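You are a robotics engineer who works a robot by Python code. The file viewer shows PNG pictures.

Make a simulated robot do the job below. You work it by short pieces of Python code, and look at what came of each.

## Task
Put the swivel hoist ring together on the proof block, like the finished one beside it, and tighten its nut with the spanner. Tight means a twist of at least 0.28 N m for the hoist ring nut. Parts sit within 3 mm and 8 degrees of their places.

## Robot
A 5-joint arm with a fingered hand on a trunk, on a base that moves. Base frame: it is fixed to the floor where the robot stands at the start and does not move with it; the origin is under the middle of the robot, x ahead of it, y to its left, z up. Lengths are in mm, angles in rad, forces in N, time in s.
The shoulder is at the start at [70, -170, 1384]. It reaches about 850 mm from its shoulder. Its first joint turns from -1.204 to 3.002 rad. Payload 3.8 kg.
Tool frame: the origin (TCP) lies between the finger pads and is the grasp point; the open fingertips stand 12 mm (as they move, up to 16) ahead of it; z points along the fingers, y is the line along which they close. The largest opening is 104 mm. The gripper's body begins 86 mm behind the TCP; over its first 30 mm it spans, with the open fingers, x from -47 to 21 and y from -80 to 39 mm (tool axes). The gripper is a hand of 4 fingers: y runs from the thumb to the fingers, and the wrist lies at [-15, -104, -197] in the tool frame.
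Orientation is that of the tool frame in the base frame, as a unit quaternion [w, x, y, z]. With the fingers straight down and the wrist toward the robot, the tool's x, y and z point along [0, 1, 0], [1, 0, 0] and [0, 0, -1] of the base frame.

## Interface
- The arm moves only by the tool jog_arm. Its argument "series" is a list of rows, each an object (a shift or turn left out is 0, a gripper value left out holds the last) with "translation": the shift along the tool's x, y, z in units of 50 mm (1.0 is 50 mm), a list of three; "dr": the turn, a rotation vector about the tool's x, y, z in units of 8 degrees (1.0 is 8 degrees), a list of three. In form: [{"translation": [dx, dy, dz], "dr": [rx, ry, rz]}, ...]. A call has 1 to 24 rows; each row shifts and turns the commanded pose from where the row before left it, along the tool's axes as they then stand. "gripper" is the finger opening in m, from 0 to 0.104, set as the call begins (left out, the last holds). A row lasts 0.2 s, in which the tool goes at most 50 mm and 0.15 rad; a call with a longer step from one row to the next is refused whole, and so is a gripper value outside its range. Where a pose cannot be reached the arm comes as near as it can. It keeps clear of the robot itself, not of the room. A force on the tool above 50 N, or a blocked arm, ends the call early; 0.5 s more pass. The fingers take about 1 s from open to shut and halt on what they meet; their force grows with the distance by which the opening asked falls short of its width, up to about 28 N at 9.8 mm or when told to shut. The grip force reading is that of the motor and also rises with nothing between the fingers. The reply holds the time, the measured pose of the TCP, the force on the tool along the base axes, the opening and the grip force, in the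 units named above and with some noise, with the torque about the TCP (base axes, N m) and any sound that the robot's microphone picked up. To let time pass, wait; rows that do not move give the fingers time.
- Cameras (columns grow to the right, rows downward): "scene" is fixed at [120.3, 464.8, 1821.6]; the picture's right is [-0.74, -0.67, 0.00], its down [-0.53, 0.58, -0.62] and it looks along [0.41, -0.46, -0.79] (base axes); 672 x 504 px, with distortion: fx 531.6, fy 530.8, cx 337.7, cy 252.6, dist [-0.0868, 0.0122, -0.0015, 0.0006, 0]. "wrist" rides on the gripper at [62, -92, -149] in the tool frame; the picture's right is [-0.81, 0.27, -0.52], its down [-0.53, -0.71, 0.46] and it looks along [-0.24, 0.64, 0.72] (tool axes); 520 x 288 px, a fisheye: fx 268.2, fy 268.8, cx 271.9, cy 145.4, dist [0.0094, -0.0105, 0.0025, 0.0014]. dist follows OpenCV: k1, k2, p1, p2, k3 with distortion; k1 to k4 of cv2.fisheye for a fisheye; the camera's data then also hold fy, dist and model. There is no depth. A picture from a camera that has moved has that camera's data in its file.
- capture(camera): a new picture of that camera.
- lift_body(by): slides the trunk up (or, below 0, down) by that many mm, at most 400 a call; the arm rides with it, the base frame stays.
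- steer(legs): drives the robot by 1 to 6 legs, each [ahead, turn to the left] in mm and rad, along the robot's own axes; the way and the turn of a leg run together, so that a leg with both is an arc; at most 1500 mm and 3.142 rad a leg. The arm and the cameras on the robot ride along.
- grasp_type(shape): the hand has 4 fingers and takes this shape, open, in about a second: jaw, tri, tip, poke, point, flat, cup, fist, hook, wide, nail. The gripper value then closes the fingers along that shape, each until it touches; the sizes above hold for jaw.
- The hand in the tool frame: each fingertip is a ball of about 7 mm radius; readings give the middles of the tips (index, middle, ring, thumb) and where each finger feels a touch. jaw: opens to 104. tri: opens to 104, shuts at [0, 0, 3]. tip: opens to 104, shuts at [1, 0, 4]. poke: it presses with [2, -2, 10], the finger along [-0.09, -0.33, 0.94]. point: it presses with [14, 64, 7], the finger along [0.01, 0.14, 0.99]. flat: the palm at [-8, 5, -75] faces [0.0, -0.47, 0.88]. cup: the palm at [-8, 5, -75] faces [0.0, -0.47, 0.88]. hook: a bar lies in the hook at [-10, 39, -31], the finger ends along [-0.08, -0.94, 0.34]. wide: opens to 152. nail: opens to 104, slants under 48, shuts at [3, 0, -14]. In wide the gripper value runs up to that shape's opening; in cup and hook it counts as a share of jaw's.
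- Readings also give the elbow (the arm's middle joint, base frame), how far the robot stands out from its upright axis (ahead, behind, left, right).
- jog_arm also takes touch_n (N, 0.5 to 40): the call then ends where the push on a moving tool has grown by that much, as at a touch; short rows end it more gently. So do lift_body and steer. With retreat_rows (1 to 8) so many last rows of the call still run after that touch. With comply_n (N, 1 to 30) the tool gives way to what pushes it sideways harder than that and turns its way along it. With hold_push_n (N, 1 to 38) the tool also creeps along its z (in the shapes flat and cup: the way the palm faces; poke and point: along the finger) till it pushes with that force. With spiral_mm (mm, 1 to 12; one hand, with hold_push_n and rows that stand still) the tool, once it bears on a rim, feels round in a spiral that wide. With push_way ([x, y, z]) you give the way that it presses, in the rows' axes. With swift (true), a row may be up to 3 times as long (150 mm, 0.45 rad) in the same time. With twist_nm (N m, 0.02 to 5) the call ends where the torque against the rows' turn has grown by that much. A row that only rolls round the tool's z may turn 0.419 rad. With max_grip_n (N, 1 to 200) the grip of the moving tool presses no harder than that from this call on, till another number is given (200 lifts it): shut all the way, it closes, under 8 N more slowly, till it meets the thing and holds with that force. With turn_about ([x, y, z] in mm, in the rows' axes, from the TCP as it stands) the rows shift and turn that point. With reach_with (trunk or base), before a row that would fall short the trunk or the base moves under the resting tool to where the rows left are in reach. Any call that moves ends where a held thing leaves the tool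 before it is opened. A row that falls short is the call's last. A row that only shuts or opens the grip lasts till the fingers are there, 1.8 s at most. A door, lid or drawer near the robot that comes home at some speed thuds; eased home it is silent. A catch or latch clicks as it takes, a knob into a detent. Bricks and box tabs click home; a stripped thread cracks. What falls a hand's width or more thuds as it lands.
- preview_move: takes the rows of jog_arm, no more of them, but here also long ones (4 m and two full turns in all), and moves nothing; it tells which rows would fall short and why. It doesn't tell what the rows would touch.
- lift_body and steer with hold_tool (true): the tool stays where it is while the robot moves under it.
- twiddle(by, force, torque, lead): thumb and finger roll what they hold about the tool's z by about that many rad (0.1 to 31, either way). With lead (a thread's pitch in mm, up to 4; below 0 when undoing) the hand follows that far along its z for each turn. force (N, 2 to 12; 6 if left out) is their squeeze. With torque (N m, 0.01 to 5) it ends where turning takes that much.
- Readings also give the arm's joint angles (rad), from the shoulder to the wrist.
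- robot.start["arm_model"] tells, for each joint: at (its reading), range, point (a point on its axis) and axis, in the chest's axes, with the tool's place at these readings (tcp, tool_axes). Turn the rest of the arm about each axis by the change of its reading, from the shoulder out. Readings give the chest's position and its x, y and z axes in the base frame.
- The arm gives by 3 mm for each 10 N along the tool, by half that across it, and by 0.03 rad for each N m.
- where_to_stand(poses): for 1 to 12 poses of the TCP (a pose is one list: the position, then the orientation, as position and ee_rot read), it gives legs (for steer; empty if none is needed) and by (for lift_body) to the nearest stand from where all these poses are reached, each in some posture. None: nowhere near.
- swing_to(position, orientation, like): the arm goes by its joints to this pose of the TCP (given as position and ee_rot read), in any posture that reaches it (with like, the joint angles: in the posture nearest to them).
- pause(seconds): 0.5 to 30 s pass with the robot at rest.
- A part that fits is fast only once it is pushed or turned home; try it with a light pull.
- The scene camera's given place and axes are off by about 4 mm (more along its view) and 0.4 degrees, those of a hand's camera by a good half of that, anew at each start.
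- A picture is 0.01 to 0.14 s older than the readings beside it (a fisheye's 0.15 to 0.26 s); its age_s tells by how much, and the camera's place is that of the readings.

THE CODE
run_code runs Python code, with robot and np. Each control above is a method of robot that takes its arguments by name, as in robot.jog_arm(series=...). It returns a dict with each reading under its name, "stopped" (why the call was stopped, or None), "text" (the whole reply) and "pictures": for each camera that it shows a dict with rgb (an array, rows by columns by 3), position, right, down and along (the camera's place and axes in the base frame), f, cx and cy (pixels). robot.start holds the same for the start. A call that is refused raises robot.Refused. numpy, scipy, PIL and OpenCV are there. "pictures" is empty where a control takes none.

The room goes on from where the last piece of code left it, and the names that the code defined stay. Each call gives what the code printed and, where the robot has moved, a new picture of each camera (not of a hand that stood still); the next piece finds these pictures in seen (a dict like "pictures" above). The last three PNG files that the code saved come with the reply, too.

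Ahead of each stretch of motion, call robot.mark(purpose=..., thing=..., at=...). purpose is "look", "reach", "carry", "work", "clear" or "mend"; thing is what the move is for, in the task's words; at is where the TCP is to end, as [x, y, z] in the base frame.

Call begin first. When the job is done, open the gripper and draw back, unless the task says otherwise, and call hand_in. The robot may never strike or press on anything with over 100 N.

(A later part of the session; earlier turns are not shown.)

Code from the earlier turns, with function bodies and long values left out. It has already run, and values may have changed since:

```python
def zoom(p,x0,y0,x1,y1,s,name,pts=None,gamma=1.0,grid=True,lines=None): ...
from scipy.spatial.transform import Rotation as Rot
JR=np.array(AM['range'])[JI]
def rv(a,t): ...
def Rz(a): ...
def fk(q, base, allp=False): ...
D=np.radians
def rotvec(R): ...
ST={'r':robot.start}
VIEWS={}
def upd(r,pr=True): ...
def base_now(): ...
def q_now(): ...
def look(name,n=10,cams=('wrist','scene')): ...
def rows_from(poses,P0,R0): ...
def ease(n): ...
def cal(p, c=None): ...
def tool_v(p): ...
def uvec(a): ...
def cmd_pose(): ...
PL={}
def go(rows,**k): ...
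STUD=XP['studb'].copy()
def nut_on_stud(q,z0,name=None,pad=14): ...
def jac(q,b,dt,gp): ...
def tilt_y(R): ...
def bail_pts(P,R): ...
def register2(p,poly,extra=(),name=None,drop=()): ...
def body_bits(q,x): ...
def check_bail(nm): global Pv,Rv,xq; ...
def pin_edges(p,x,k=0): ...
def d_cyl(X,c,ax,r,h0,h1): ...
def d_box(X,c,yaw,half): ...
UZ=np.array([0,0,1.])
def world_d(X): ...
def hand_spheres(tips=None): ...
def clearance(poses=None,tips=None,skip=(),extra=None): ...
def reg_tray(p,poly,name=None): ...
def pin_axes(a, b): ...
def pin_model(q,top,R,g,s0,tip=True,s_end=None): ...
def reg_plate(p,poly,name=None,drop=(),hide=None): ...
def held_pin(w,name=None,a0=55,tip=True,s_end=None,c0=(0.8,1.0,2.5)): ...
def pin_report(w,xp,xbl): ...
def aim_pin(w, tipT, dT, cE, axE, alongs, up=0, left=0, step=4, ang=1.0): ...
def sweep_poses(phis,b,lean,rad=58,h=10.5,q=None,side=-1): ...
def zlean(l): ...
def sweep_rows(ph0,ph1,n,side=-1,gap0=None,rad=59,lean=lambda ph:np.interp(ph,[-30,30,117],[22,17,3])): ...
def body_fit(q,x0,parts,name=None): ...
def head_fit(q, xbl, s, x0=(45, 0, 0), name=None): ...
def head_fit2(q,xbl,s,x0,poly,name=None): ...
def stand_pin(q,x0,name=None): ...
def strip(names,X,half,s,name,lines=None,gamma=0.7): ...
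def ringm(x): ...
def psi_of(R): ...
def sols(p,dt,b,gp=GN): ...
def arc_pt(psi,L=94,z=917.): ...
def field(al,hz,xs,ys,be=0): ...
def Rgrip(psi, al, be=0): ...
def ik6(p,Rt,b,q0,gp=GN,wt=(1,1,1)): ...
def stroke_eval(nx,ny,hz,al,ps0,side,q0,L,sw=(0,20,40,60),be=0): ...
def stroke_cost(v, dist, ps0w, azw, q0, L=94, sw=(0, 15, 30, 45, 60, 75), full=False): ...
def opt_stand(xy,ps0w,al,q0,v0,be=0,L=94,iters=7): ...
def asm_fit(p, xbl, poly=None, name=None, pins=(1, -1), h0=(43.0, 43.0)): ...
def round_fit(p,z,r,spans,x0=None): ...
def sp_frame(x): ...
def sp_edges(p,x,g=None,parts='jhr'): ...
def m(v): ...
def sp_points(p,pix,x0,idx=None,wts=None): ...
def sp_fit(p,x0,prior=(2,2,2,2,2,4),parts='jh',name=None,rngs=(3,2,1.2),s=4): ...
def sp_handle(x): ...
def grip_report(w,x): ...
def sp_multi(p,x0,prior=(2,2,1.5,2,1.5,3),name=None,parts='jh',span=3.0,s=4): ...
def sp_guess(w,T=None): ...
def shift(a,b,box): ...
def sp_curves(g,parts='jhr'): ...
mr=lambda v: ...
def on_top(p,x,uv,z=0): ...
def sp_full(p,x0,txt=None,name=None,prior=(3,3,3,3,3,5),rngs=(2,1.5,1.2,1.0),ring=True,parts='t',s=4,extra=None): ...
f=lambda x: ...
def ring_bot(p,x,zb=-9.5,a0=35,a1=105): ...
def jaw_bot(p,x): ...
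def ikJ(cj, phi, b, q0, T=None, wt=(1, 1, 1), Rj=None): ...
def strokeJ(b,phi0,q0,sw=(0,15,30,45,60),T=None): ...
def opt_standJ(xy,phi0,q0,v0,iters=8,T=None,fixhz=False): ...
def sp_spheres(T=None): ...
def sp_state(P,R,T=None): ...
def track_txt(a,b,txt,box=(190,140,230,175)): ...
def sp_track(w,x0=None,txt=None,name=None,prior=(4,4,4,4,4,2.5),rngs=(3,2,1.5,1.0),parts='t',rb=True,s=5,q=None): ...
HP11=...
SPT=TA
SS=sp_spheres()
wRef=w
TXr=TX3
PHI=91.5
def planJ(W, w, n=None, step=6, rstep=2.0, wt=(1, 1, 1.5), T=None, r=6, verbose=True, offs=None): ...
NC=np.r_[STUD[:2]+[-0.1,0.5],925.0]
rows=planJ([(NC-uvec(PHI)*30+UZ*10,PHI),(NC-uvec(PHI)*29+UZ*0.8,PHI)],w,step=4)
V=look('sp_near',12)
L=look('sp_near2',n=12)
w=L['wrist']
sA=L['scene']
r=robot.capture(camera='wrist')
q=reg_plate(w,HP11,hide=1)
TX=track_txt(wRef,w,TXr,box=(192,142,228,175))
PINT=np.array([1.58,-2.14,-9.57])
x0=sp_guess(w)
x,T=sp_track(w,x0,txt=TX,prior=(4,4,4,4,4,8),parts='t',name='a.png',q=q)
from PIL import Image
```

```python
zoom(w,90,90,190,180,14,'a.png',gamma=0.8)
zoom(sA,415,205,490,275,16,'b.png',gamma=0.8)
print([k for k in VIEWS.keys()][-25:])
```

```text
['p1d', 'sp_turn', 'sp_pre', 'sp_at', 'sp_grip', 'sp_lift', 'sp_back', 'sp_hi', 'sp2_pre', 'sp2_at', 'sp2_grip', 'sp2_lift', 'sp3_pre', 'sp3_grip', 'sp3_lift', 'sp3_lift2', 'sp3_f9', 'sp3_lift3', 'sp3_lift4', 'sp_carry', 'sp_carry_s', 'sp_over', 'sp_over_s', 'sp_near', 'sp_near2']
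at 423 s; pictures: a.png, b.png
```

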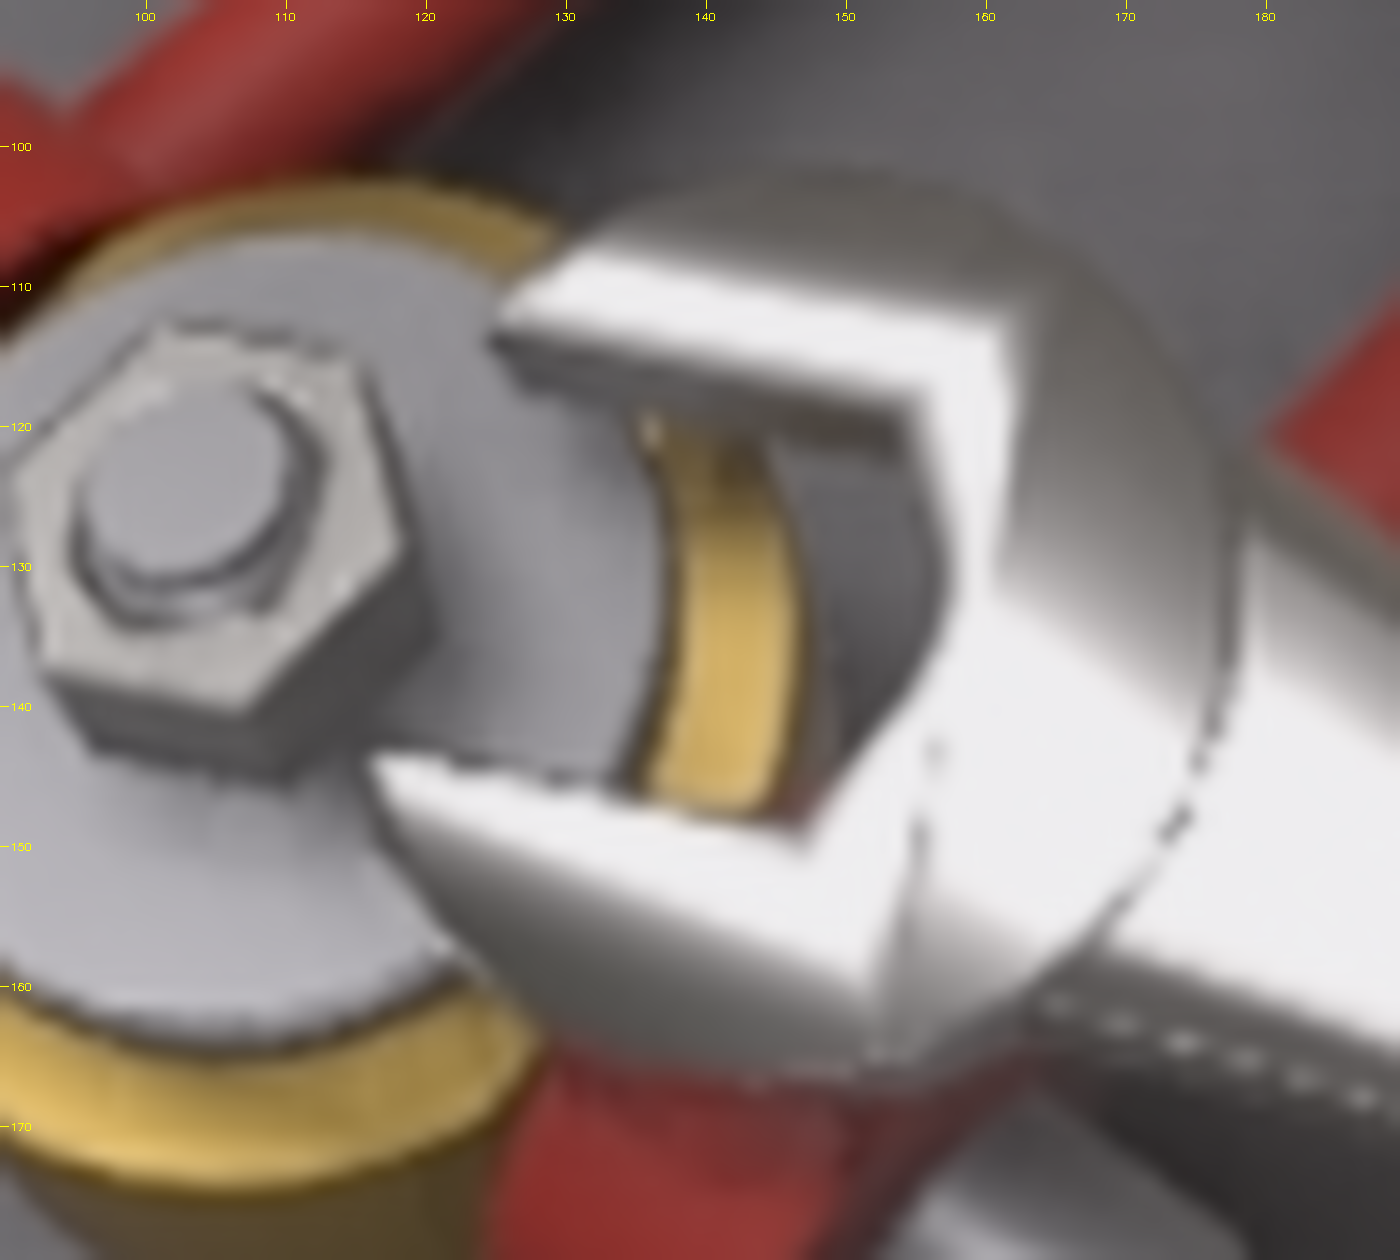

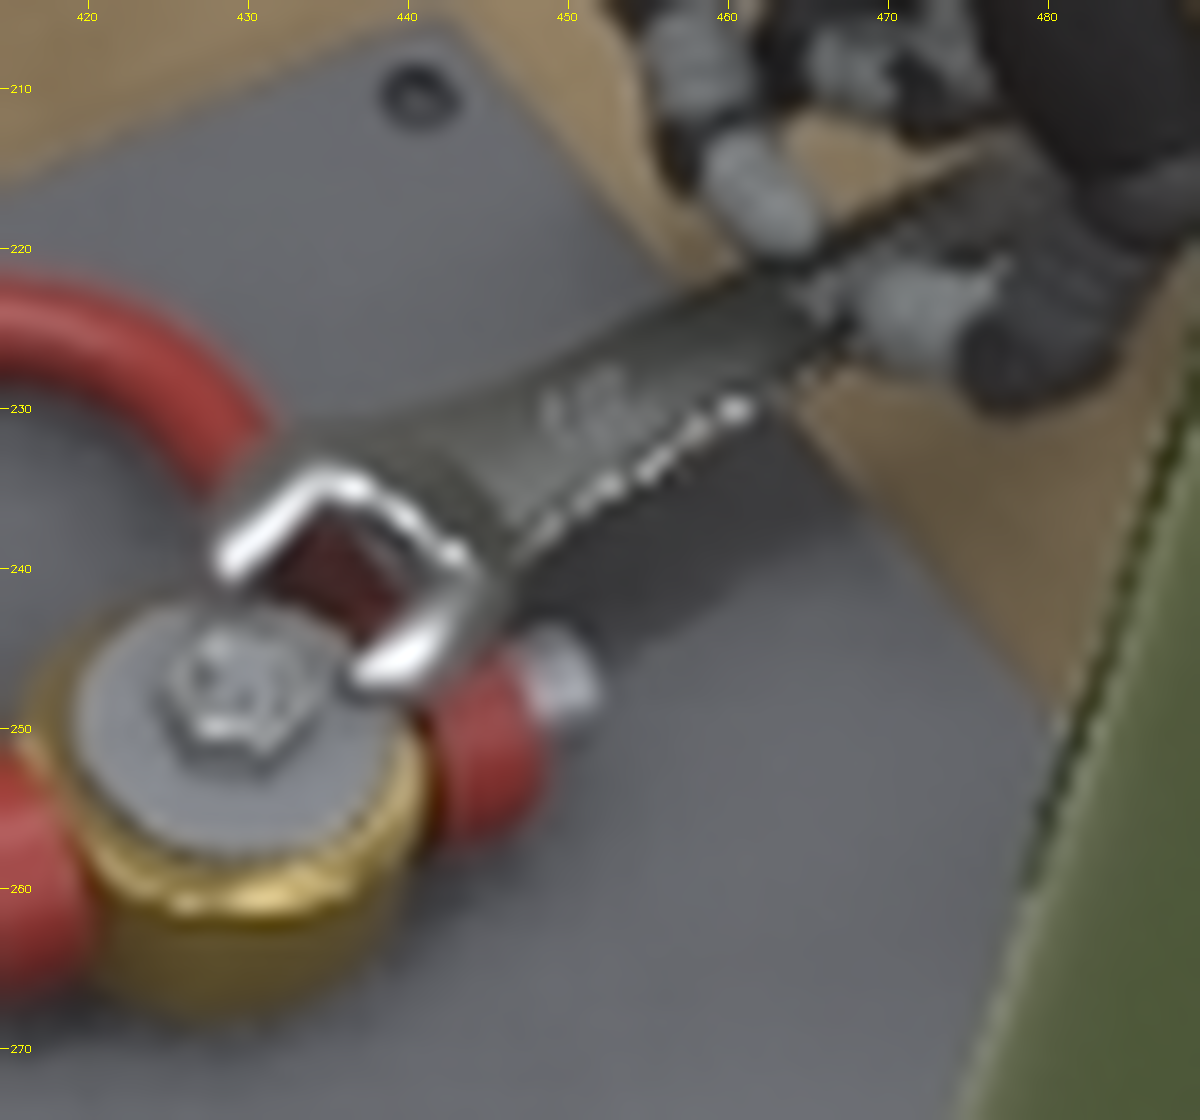

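```python
ims=[]
for k in ['sp3_lift3','sp3_lift4','sp_carry','sp_over','sp_near','sp_near2']:
    v=VIEWS[k]; v=v['wrist'] if 'wrist' in v else v
    zoom(v,110,92,190,177,6,'_z.png',gamma=0.8); ims.append(np.array(Image.open('_z.png')))
    print(k,v.get('tips'))
import os; os.remove('_z.png')
Image.fromarray(np.vstack([np.hstack(ims[:3]),np.hstack(ims[3:])])).save('a.png')
```

```text
sp3_lift3 None
sp3_lift4 None
sp_carry None
sp_over None
sp_near None
sp_near2 None
at 423 s; pictures: a.png
```

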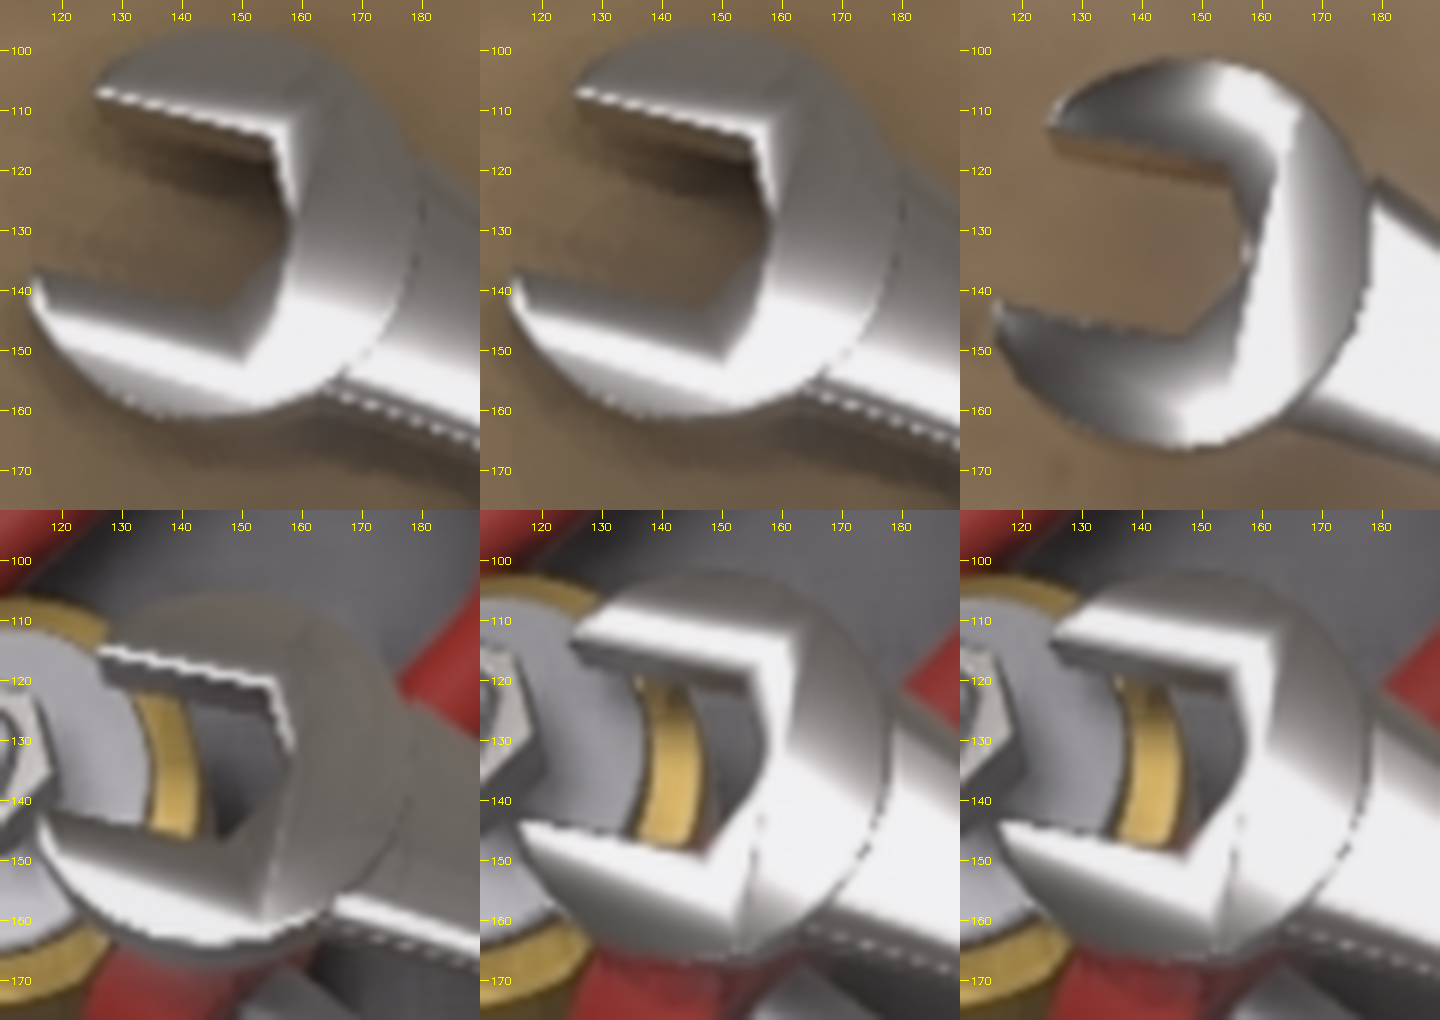

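```python
for k in ['sp3_grip','sp3_lift','sp3_f9','sp3_lift3','sp3_lift4','sp_carry','sp_over','sp_near']:
    v=VIEWS[k]; v=v['wrist'] if 'wrist' in v else v
    Pv,Rv=tool_v(v); print(k,Pv,'gravity in tool',Rv.T@np.array([0,0,-1.]))
xj,Tj=sp_track(w,np.array([461.0,-217,926.5,91.0,1.5,-8]),txt=TX,prior=(4,4,4,4,4,8),parts='j',q=q,rngs=(1.5,1.2,1.0),name='a.png',s=5)
print(base_now())
print([k for k in ST.keys()])
```

```text
sp3_grip [880.15 189.87 853.05] gravity in tool [-0. -0.  1.]
sp3_lift [880.8  189.15 860.83] gravity in tool [ 0. -0.  1.]
sp3_f9 [881.53 189.19 872.38] gravity in tool [ 0. -0.  1.]
sp3_lift3 [881.37 189.88 877.4 ] gravity in tool [-0.  0.  1.]
sp3_lift4 [881.36 189.98 877.4 ] gravity in tool [-0.  0.  1.]
sp_carry [603.13  93.24 943.91] gravity in tool [-0.1   0.25  0.96]
sp_over [ 438.19 -312.75  945.96] gravity in tool [-0.1   0.25  0.96]
sp_near [ 441.03 -306.03  912.61] gravity in tool [-0.19  0.17  0.97]
full [ 461.02 -216.98  926.65   90.92    2.4   -11.94] rms 0.29
in tool [91.84 -7.93  5.39] dt [-0.16  0.37  0.91] | world yaw/pitch/roll [ 90.9  -0.6 -12.2]
[ 126.     50.3     0.35 1482.7 ]
['r']
at 423 s; pictures: a.png
```

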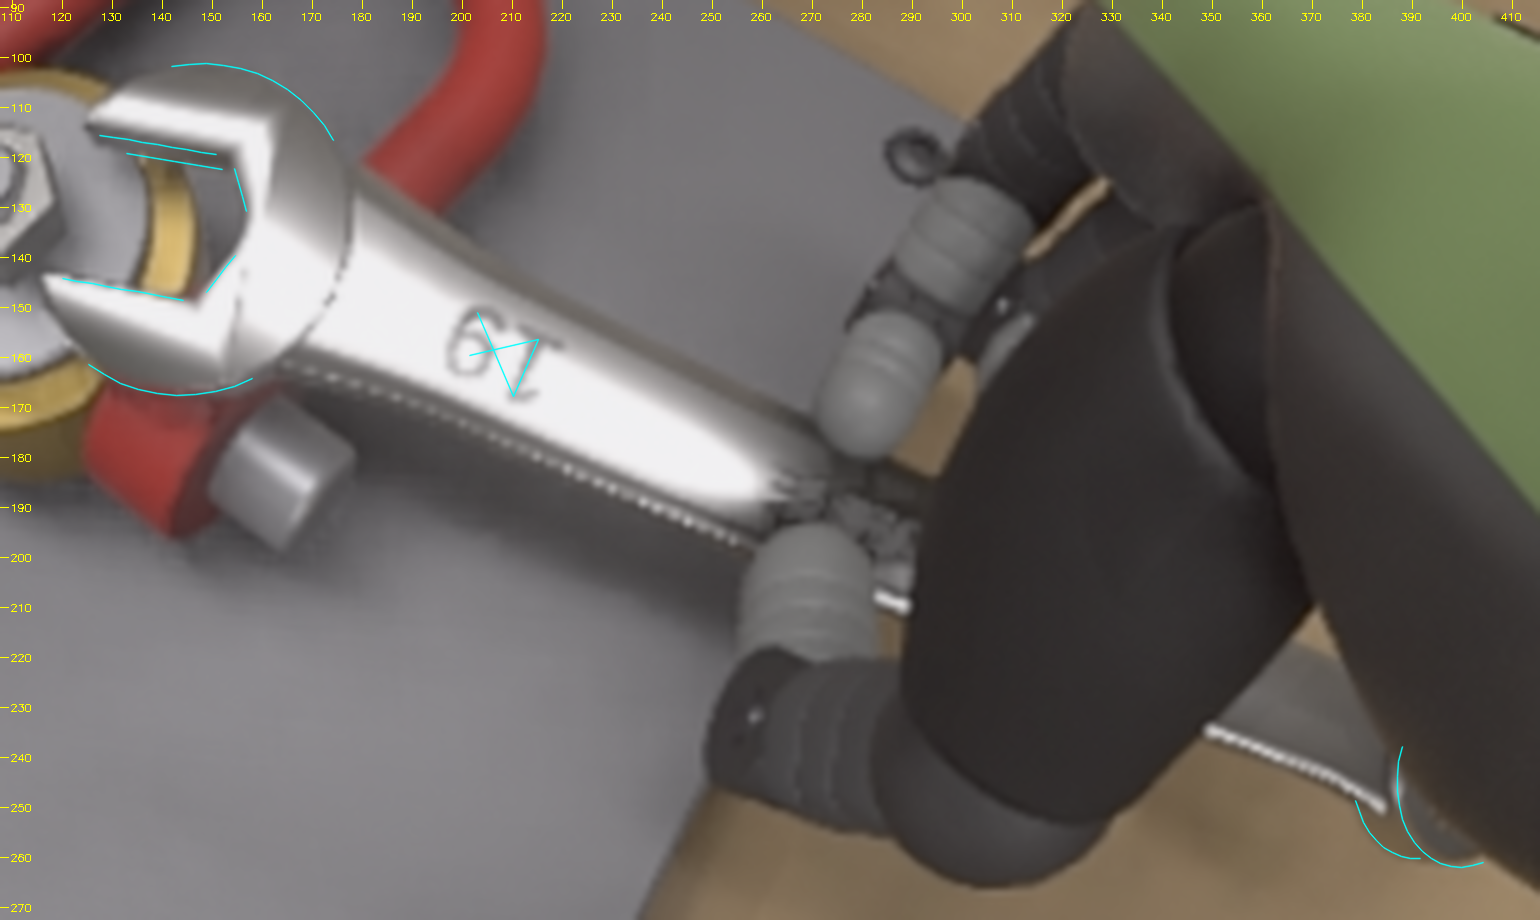

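```python
SPT19=(np.array([91.85,-7.9,5.35]),T[1].copy()); SPT6=SPT
b0=base_now(); q0=q_now()
print('now',ikJ(NC,PHI,b0,q0,SPT19,(0.05,1,1.5)))
for dh in (-10,-5,0,5,10,15):
    s=''
    for dz in (0,-30,-60,-90,-120):
        b=b0+np.array([0,0,D(dh),dz]); qq,e,r_=ikJ(NC,PHI,b,q0,SPT19,(0.05,1,1.5))
        s+=' | %5.1f %4.1f %4.1f J1 %.2f e%.0f'%(r_[0],r_[1],r_[2],qq[0],e)
    print(dh,s)
for dx in (-60,-30,30,60):
    b=b0+np.array([dx*np.cos(b0[2]),dx*np.sin(b0[2]),0,0]); qq,e,r_=ikJ(NC,PHI,b,q0,SPT19,(0.05,1,1.5)); print('ahead',dx,r_,qq,e)
for ph in (151.5,121.5,91.5,76,61.5,46,31.5):
    qq,e,r_=ikJ(NC,ph,b0,q0,SPT19,(0.05,1,1.5)); print('phi',ph,r_,qq,e)
```

```text
now (array([-0.95,  0.9 ,  1.73, -0.31,  1.57]), np.float64(0.0006385857849877156), array([-12.49,   0.02,  -0.01]))
-10  | -24.8  0.1 -0.0 J1 -0.75 e0 | -21.4  0.0 -0.0 J1 -0.83 e0 | -17.1  0.0 -0.0 J1 -0.93 e0 |  -5.4 -0.3  0.0 J1 -1.15 e0 |  -2.6 -17.2  2.9 J1 -1.15 e1
-5  | -18.2  0.0 -0.0 J1 -0.85 e0 | -14.5  0.0 -0.0 J1 -0.94 e0 |  -8.2  0.0 -0.0 J1 -1.09 e0 |  -4.1 -13.9  2.3 J1 -1.15 e1 |  -2.3 -23.7  4.2 J1 -1.15 e1
0  | -12.5  0.0 -0.0 J1 -0.95 e0 |  -7.9  0.0 -0.0 J1 -1.07 e0 |  -4.4 -10.1  1.7 J1 -1.15 e1 |  -3.5 -20.7  3.6 J1 -1.15 e1 |  -2.0 -28.8  5.2 J1 -1.15 e1
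5  |  -7.4  0.0 -0.0 J1 -1.05 e0 |  -3.7 -5.4  0.9 J1 -1.15 e0 |  -3.6 -17.1  2.8 J1 -1.15 e1 |  -2.8 -25.7  4.4 J1 -1.15 e1 |  -1.4 -33.0  5.9 J1 -1.15 e1
10  |  -2.6  0.0 -0.0 J1 -1.14 e0 |  -2.9 -12.8  2.0 J1 -1.15 e1 |  -2.7 -21.9  3.6 J1 -1.15 e1 |  -1.9 -29.5  5.0 J1 -1.15 e1 |  -0.5 -36.3  6.4 J1 -1.15 e1
15  |  -1.6 -7.5  1.2 J1 -1.15 e0 |  -1.8 -17.4  2.7 J1 -1.15 e1 |  -1.5 -25.4  4.1 J1 -1.15 e1 |  -0.7 -32.4  5.4 J1 -1.15 e1 |   0.6 -38.9  6.8 J1 -1.15 e1
ahead -60 [-19.41   0.03  -0.01] [-0.78  0.81  1.67 -0.31  1.45] 0.0008208544424380933
ahead -30 [-15.99   0.02  -0.01] [-0.86  0.85  1.7  -0.31  1.51] 0.0007403198915260155
ahead 30 [-8.98  0.01 -0.  ] [-1.02  0.93  1.74 -0.3   1.62] 0.0005079618245786658
ahead 60 [-5.53  0.01 -0.  ] [-1.1   0.96  1.75 -0.29  1.66] 0.00034431191978669774
phi 151.5 [-26.08  25.65  -5.19] [-0.83  0.95  1.58  0.2   0.7 ] 0.6571354172199421
phi 121.5 [-45.76   3.78  -0.95] [-0.65  0.72  1.13  0.7   0.98] 0.08136815802188864
phi 91.5 [-12.49   0.02  -0.01] [-0.95  0.9   1.73 -0.31  1.57] 0.0006385857849877156
phi 76 [-7.67  0.   -0.  ] [-0.98  0.85  1.84 -0.55  1.77] 0.00026930209463700176
phi 61.5 [-4.95 -0.   -0.  ] [-0.97  0.78  1.92 -0.74  1.93] 0.00013336308803625047
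phi 46 [-2.75 -0.   -0.  ] [-0.95  0.67  2.   -0.94  2.08] 7.119420683226617e-05
phi 31.5 [-0.83 -0.   -0.  ] [-0.9   0.56  2.05 -1.11  2.21] 2.453585427072799e-05
at 423 s; pictures: none, as the robot has not moved
```

```python
xn=nut_on_stud(q,916.2,name='a.png'); print(xn)
# trade-off between in-hand pitch and roll
for dp in (-10,-5,0,5,10):
    Rp=rv(np.array([0,1.,0]),D(dp)); Tt=(PINT+Rp@(SPT19[0]-PINT),Rp@SPT19[1])
    qq,e,r_=ikJ(NC,PHI,b0,q0,Tt,(0.05,1,1.5)); print(dp,r_,qq,e)
print(JR)
```

```text
[(np.float32(11.8), [915.6, 60.9, -0.1, 0.9]), (np.float32(11.8), [915.5, 0.9, -0.1, 1.0]), (np.float32(11.6), [915.5, 1.2, -0.1, 0.9]), (np.float32(6.0), [916.7, 27.7, -0.5, 0.1])]
[915.58  60.9   -0.13   0.88]
-10 [-11.99   0.02  -0.01] [-0.95  0.89  1.61 -0.06  1.67] 0.0008535629093254872
-5 [-12.15   0.02  -0.01] [-0.95  0.9   1.67 -0.19  1.62] 0.0007391048638449766
0 [-12.49   0.02  -0.01] [-0.95  0.9   1.73 -0.31  1.57] 0.0006385857849877156
5 [-12.84   0.01  -0.  ] [-0.93  0.88  1.77 -0.43  1.5 ] 0.0005432792157167351
10 [-13.02   0.01  -0.  ] [-0.91  0.86  1.81 -0.55  1.42] 0.00045529533538955514
[[-1.15  2.97]
 [-0.4   2.57]
 [ 0.03  2.51]
 [-2.01  2.01]
 [-3.    3.  ]]
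at 423 s; pictures: a.png
```

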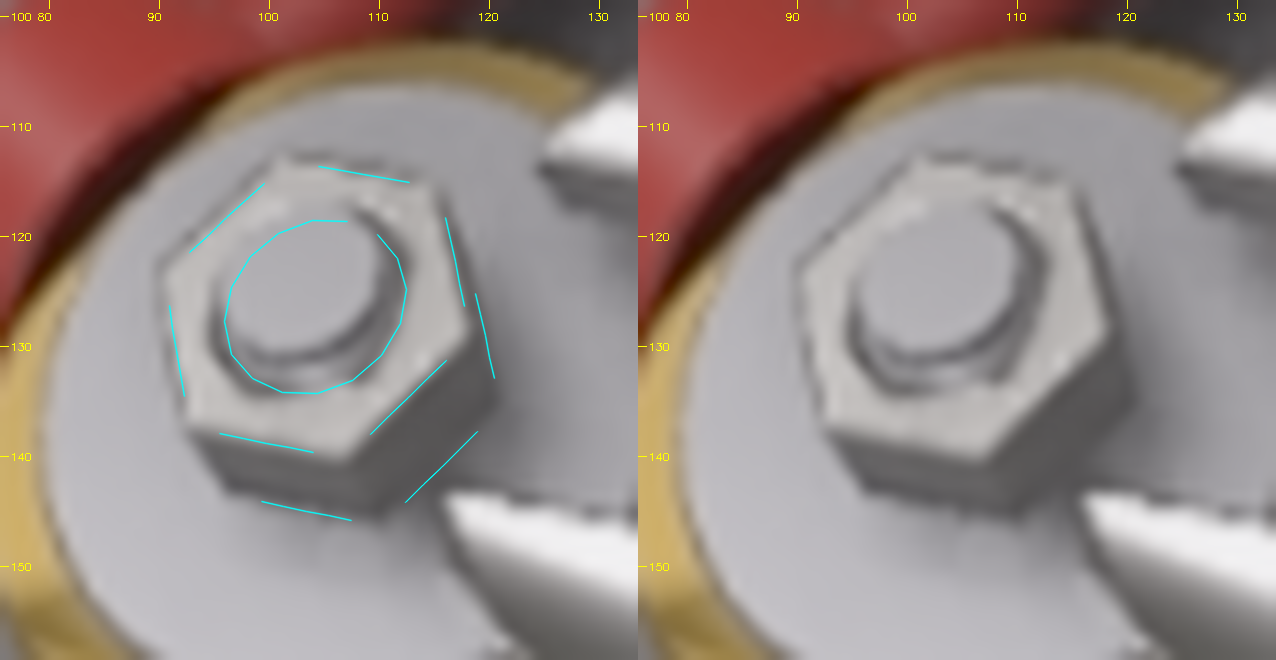

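```python
SPT=SPT19; PHI=91.2; NC=np.array([460.7,-189.6,925.0])
rows=planJ([(NC-uvec(PHI)*23.5+UZ*0.2,PHI),(NC,PHI)],w,n=22,wt=(0.02,1,1.5))
P,R=PL['poses'][-1]; print(P,R.T@np.array([0,0,-1.]))
robot.mark(purpose='carry',thing='spanner',at=[float(v) for v in P])
r=go(rows,touch_n=3.5); print(r['text'])
r=upd(robot.pause(seconds=0.6)); print(r['text'])
L=look('sp_on',n=12); w=L['wrist']; sA=L['scene']
zoom(w,90,85,300,215,7,'a.png',gamma=0.8)
zoom(sA,400,205,490,275,12,'b.png',gamma=0.8)
```

```text
off [-0.14 -1.77 -1.21] rot [ 0.22 -0.02  0.15] rows 22 max step 2.0 mm 0.012 rad end res [-12.6   0.   -0. ] err 0.00 [-0.94  0.89  1.71 -0.3   1.57]
[ 441.59 -279.93  905.75] [-0.24  0.15  0.96]
t 425.8 P [ 441.6 -299.8  905.7] yaw -15.4 z [-0.08  0.27 -0.96] F [ 0.2 -2.  -1.8] T [-0.01  0.01 -0.02] w 10.9 gf 9.6 stop stopped in row 10: the force on the tool changed by as much as was asked; the commanded pose now lies on the row's line, as far along as the tool got
   q [-0.96  0.93  1.66 -0.23  1.61] chest [ 126.1   49.9 1482.7] hd 19.8 tips [[2.9, 13.3, -12.6], [-9.0, -3.2, -57.3], [-25.6, -4.2, -65.4], [1.5, -15.5, -13.8]]
   >> touch: [[2.1, 8.5, -10.9], -, -, [0.1, -10.0, -6.5]]
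   >> joints allow a turn about the tool's z of: [0.0, -0.175]
   >> stopped in row 10: the force on the tool changed by as much as was asked; the commanded pose now lies on the row's line, as far along as the tool got
clock: 425.8
position: [441.6, -299.8, 905.7]
ee_rot: [-0.136, 0.793, 0.592, 0.049]
force: [0.2, -2.0, -1.8]
ft_torque: [-0.01, 0.01, -0.02]
grip_width: 10.9
gripper_force: 9.6
shape: nail
fingertips: [[2.9, 13.3, -12.6], [-9.0, -3.2, -57.3], [-25.6, -4.2, -65.4], [1.5, -15.5, -13.8]]
touch: [[2.1, 8.5, -10.9], -, -, [0.1, -10.0, -6.5]]
joint angles: [-0.96, 0.93, 0.0, 1.66, 0.0, -0.232, 1.607]
elbow: [199.0, -392.0, 1341.3]
joints allow a turn about the tool's z of: [0.0, -0.175]
trunk travel left (down, up): [-936.0, 4.0]
robot x, y, heading: [124.2, 49.9, 0.346]
stands out: [272.0, 272.0, 309.0, 521.0]
chest position: [126.1, 49.9, 1482.7]
chest axes: [[0.9407, 0.3393, 0.0001], [-0.3393, 0.9407, 0.0007], [0.0002, -0.0007, 1.0]]
stopped in row 10: the force on the tool changed by as much as was asked; the commanded pose now lies on the row's line, as far along as the tool got
t 426.4 P [ 442.1 -300.7  905.6] yaw -15.4 z [-0.08  0.27 -0.96] F [-0.7 -1.4 -2.6] T [0.   0.01 0.01] w 10.9 gf 9.8 stop None
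   q [-0.96  0.93  1.66 -0.23  1.61] chest [ 126.    49.9 1482.7] hd 19.8 tips [[2.9, 13.3, -12.6], [-9.0, -3.2, -57.3], [-25.6, -4.2, -65.4], [1.5, -15.5, -13.8]]
   >> mean force: [-0.47, -2.18, -1.88]
   >> touch: [[2.6, 9.0, -11.0], -, -, [0.0, -10.6, -7.6]]
clock: 426.4
position: [442.1, -300.7, 905.6]
ee_rot: [-0.136, 0.793, 0.592, 0.049]
force: [-0.7, -1.4, -2.6]
mean force: [-0.47, -2.18, -1.88]
ft_torque: [0.0, 0.01, 0.01]
grip_width: 10.9
gripper_force: 9.8
shape: nail
fingertips: [[2.9, 13.3, -12.6], [-9.0, -3.2, -57.3], [-25.6, -4.2, -65.4], [1.5, -15.5, -13.8]]
touch: [[2.6, 9.0, -11.0], -, -, [0.0, -10.6, -7.6]]
joint angles: [-0.96, 0.932, 0.0, 1.66, 0.0, -0.232, 1.609]
elbow: [202.7, -393.5, 1340.3]
trunk travel left (down, up): [-936.0, 4.0]
robot x, y, heading: [124.2, 49.9, 0.346]
stands out: [272.0, 272.0, 309.0, 522.0]
chest position: [126.0, 49.9, 1482.7]
chest axes: [[0.9407, 0.3393, 0.0001], [-0.3393, 0.9407, 0.0007], [0.0002, -0.0007, 1.0]]
at 426 s; pictures: scene, wrist, a.png, b.png
```

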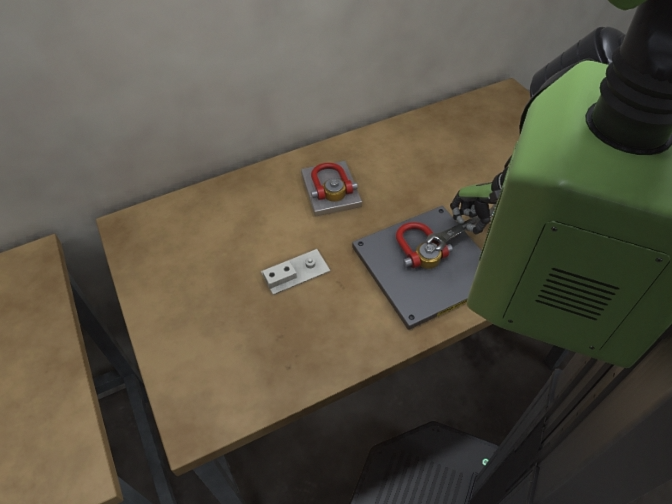

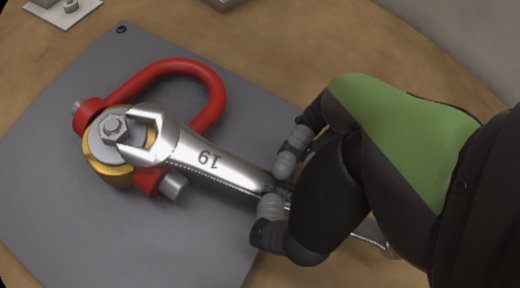

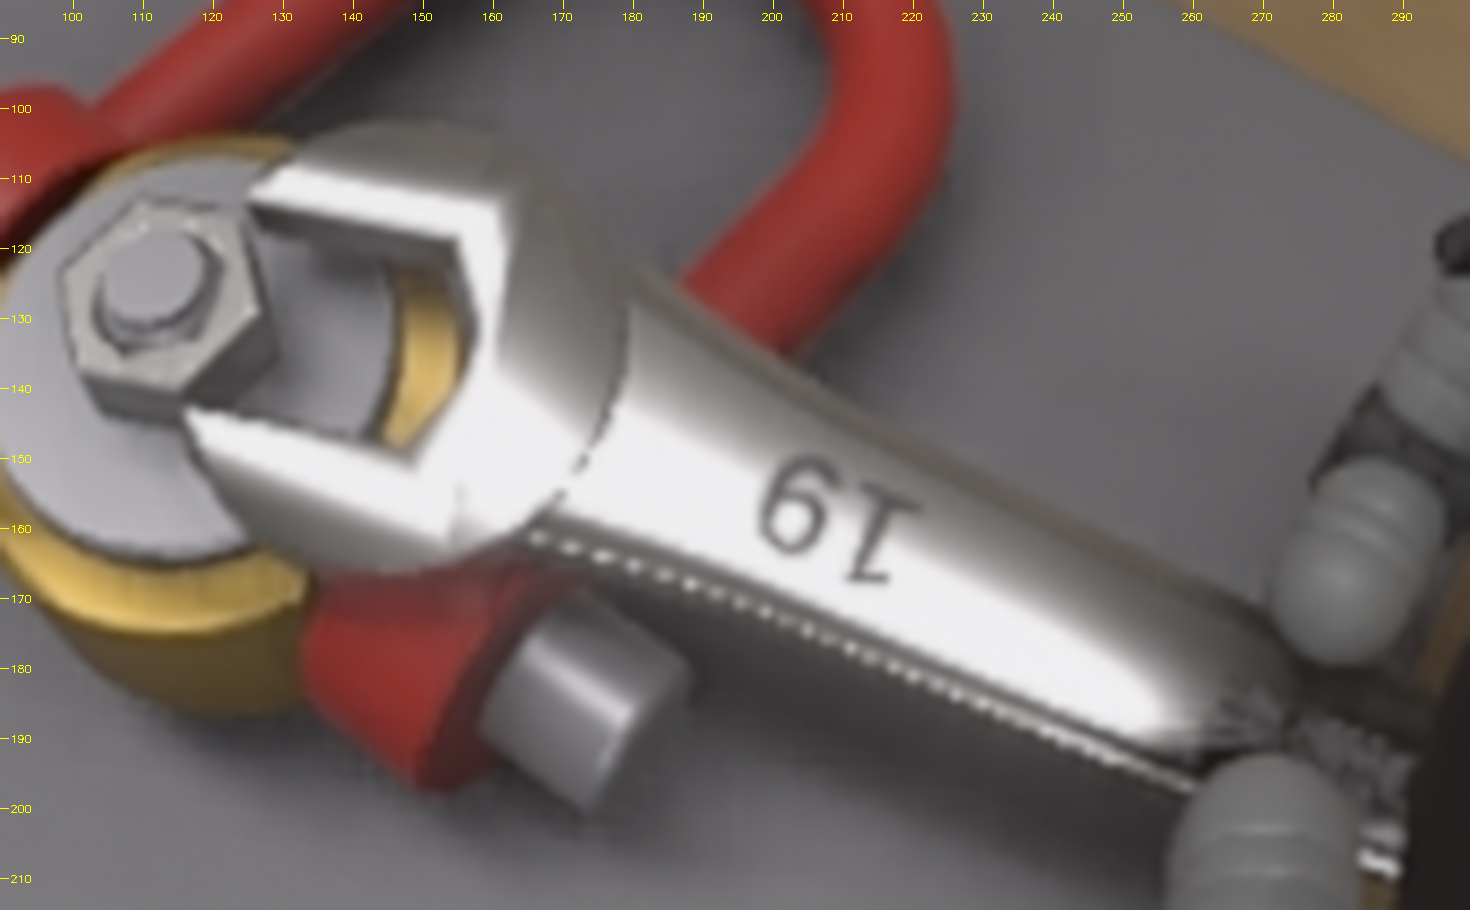

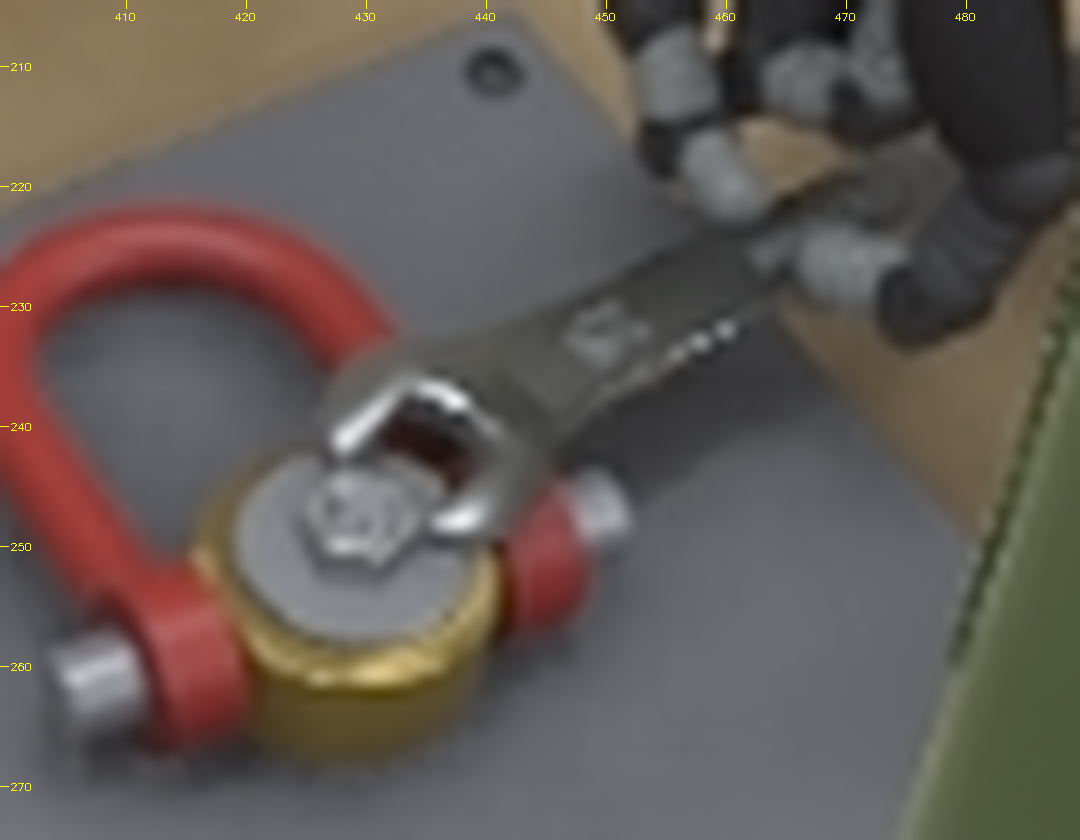

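```python
q=reg_plate(w,HP11,hide=1)
TX=track_txt(wRef,w,TXr,box=(192,142,228,175))
x,T=sp_track(w,sp_guess(w),txt=TX,prior=(4,4,4,4,4,8),parts='j',q=q,rngs=(1.5,1.2,1.0))
b0=base_now(); qq=q_now(); Pc,Rc=cmd_pose()
poses=[]
seq=[(27,ph) for ph in (91,76,61,46,31)]+[(0,ph) for ph in (31,21,11,1,-9,-19,-29,-39)]
for k,ph in seq:
    qq,e,r_=ikJ(NC-uvec(ph)*k,ph,b0,qq,SPT,(0.02,1,1.5)); P,R,pts=fk(qq,b0,True); poses.append((P,R)); print(k,ph,r_.round(1),qq,'e %.1f'%e,P.round(0),'wrist',(P+R@np.array([-15,-104,-197.])).round(0))
print(robot.preview_move(series=rows_from(poses,Pc,Rc))['text'])
```

```text
fit [-1.89 -0.55  0.23  1.1  -0.01 -1.03] rms 0.27 px n 71
txt 0.89 0.89 [1.05 0.91]
full [ 460.56 -211.7   925.29   92.06   -0.68  -11.81] rms 0.35
in tool [91.25 -7.77  4.92] dt [-0.16  0.34  0.93] | world yaw/pitch/roll [ 92.1  -3.6 -11.2]
27 91 [-11.6   0.   -0. ] [-0.97  0.95  1.66 -0.24  1.63] e 0.0 [ 441. -305.  908.] wrist [ 356. -344. 1110.]
27 76 [-6.5  0.  -0. ] [-1.03  0.93  1.79 -0.47  1.85] e 0.0 [ 411. -296.  910.] wrist [ 336. -316. 1119.]
27 61 [-3.7 -0.  -0. ] [-1.04  0.85  1.89 -0.67  2.02] e 0.0 [ 384. -279.  911.] wrist [ 316. -284. 1123.]
27 46 [-1.7 -0.  -0. ] [-1.03  0.73  1.98 -0.85  2.16] e 0.0 [ 363. -256.  912.] wrist [ 302. -248. 1126.]
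27 31 [0.2 0.  0. ] [-0.98  0.6   2.05 -1.04  2.27] e 0.0 [ 349. -228.  912.] wrist [ 295. -210. 1128.]
0 31 [-0.7 -0.  -0. ] [-0.9   0.56  2.05 -1.11  2.22] e 0.0 [ 373. -214.  912.] wrist [ 317. -194. 1127.]
0 21 [0.6 0.  0. ] [-0.86  0.48  2.07 -1.22  2.31] e 0.0 [ 370. -198.  913.] wrist [ 320. -173. 1129.]
0 11 [1.9 0.  0. ] [-0.82  0.41  2.09 -1.32  2.42] e 0.0 [ 369. -182.  913.] wrist [ 326. -154. 1130.]
0 1 [3.2 0.  0. ] [-0.77  0.35  2.1  -1.41  2.53] e 0.0 [ 372. -166.  914.] wrist [ 334. -135. 1132.]
0 -9 [4.4 0.  0. ] [-0.72  0.29  2.1  -1.49  2.65] e 0.0 [ 378. -151.  914.] wrist [ 345. -118. 1133.]
0 -19 [5.4 0.  0. ] [-0.66  0.24  2.1  -1.56  2.78] e 0.0 [ 386. -137.  915.] wrist [ 358. -103. 1134.]
0 -29 [ 5.9  0.  -0. ] [-0.6   0.2   2.08 -1.63  2.92] e 0.0 [ 396. -124.  915.] wrist [ 374.  -88. 1134.]
0 -39 [0.9 3.2 2.1] [-0.48  0.16  2.03 -1.82  3.  ] e 0.0 [ 405. -117.  918.] wrist [ 408.  -70. 1136.]
every row is in reach
fingertips at the last pose, as now bent (base frame): [[391.0, -128.0, 925.0], [382.0, -114.0, 971.0], [371.0, -100.0, 976.0], [412.0, -112.0, 936.0]]
at 426 s; pictures: scene, wrist
```

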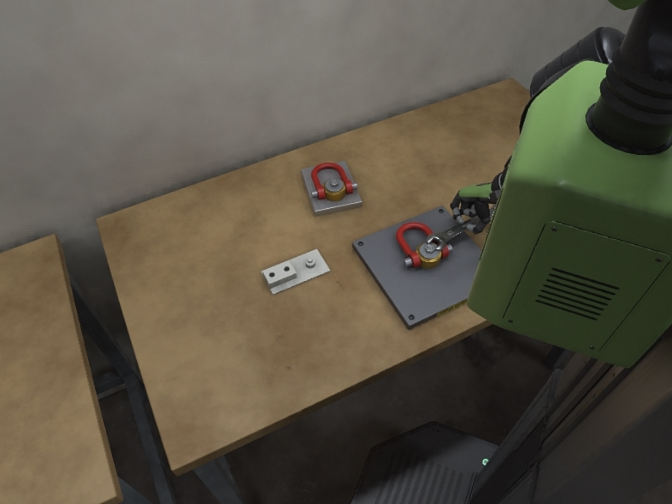

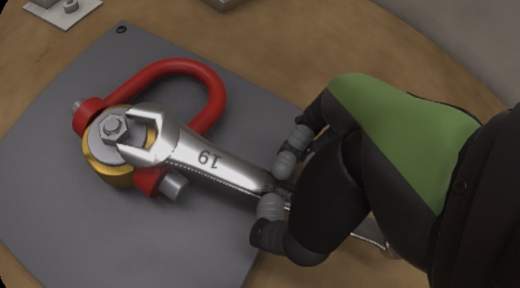

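```python
PHI=31.2
W=[(NC-uvec(91.2)*28+UZ*1.5,91.2)]+[(NC-uvec(ph)*28+UZ*1.5,ph) for ph in (80,70,60,50,40)]+[(NC-uvec(PHI)*26+UZ*1.0,PHI)]
rows=planJ(W,w,n=24,wt=(0.02,1,1.5),offs=PL['offs'],step=4,rstep=2.5)
clearance(PL['poses'][::3],ST['r']['fingertips'])
P,R=PL['poses'][-1]; print(P,R.T@np.array([0,0,-1.]))
robot.mark(purpose='mend',thing='spanner',at=[float(v) for v in P])
r=go(rows); 
r=upd(robot.pause(seconds=0.5))
L=look('sp_near3',n=12); w=L['wrist']; sA=L['scene']
zoom(w,70,75,300,215,6,'a.png',gamma=0.8)
zoom(sA,400,205,490,295,10,'b.png',gamma=0.8)
```

```text
off [-0.14 -1.77 -1.21] rot [ 0.22 -0.02  0.15] rows 24 max step 7.6 mm 0.064 rad end res [-0.1 -0.  -0. ] err 0.00 [-0.98  0.6   2.04 -1.03  2.28]
  clear ['29plate0', '30plate0', '30plate0', '30plate0', '31plate0', '31plate0', '31plate0', '31plate0']
[ 350.36 -229.83  911.92] [-0.16  0.35  0.92]
t 432.2 P [ 350.5 -229.8  910.5] yaw -76.1 z [ 0.08  0.38 -0.92] F [ 0.3  0.7 -2.1] T [-0.02 -0.03  0.02] w 10.9 gf 9.7 stop None
   q [-0.98  0.6   2.03 -1.02  2.27] chest [ 125.9   50.4 1482.7] hd 19.8 tips [[2.9, 13.3, -12.6], [-9.0, -3.2, -57.3], [-25.6, -4.2, -65.4], [1.5, -15.5, -13.8]]
   >> touch: [[1.7, 8.9, -12.1], -, -, [-0.1, -10.8, -6.8]]
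   >> joints allow a turn about the tool's z of: [0.0, 0.0]
t 432.7 P [ 350.1 -230.1  910.6] yaw -76.1 z [ 0.08  0.38 -0.92] F [ 0.   0.4 -2.7] T [-0.01  0.01  0.02] w 10.9 gf 10.1 stop None
   q [-0.98  0.6   2.03 -1.01  2.27] chest [ 125.9   50.4 1482.7] hd 19.8 tips [[2.9, 13.3, -12.6], [-9.0, -3.2, -57.3], [-25.6, -4.2, -65.4], [1.5, -15.5, -13.8]]
   >> mean force: [-0.05, -0.16, -1.66]
   >> touch: [[2.4, 8.9, -12.2], -, -, [0.0, -10.3, -7.1]]
at 433 s; pictures: scene, wrist, a.png, b.png
```

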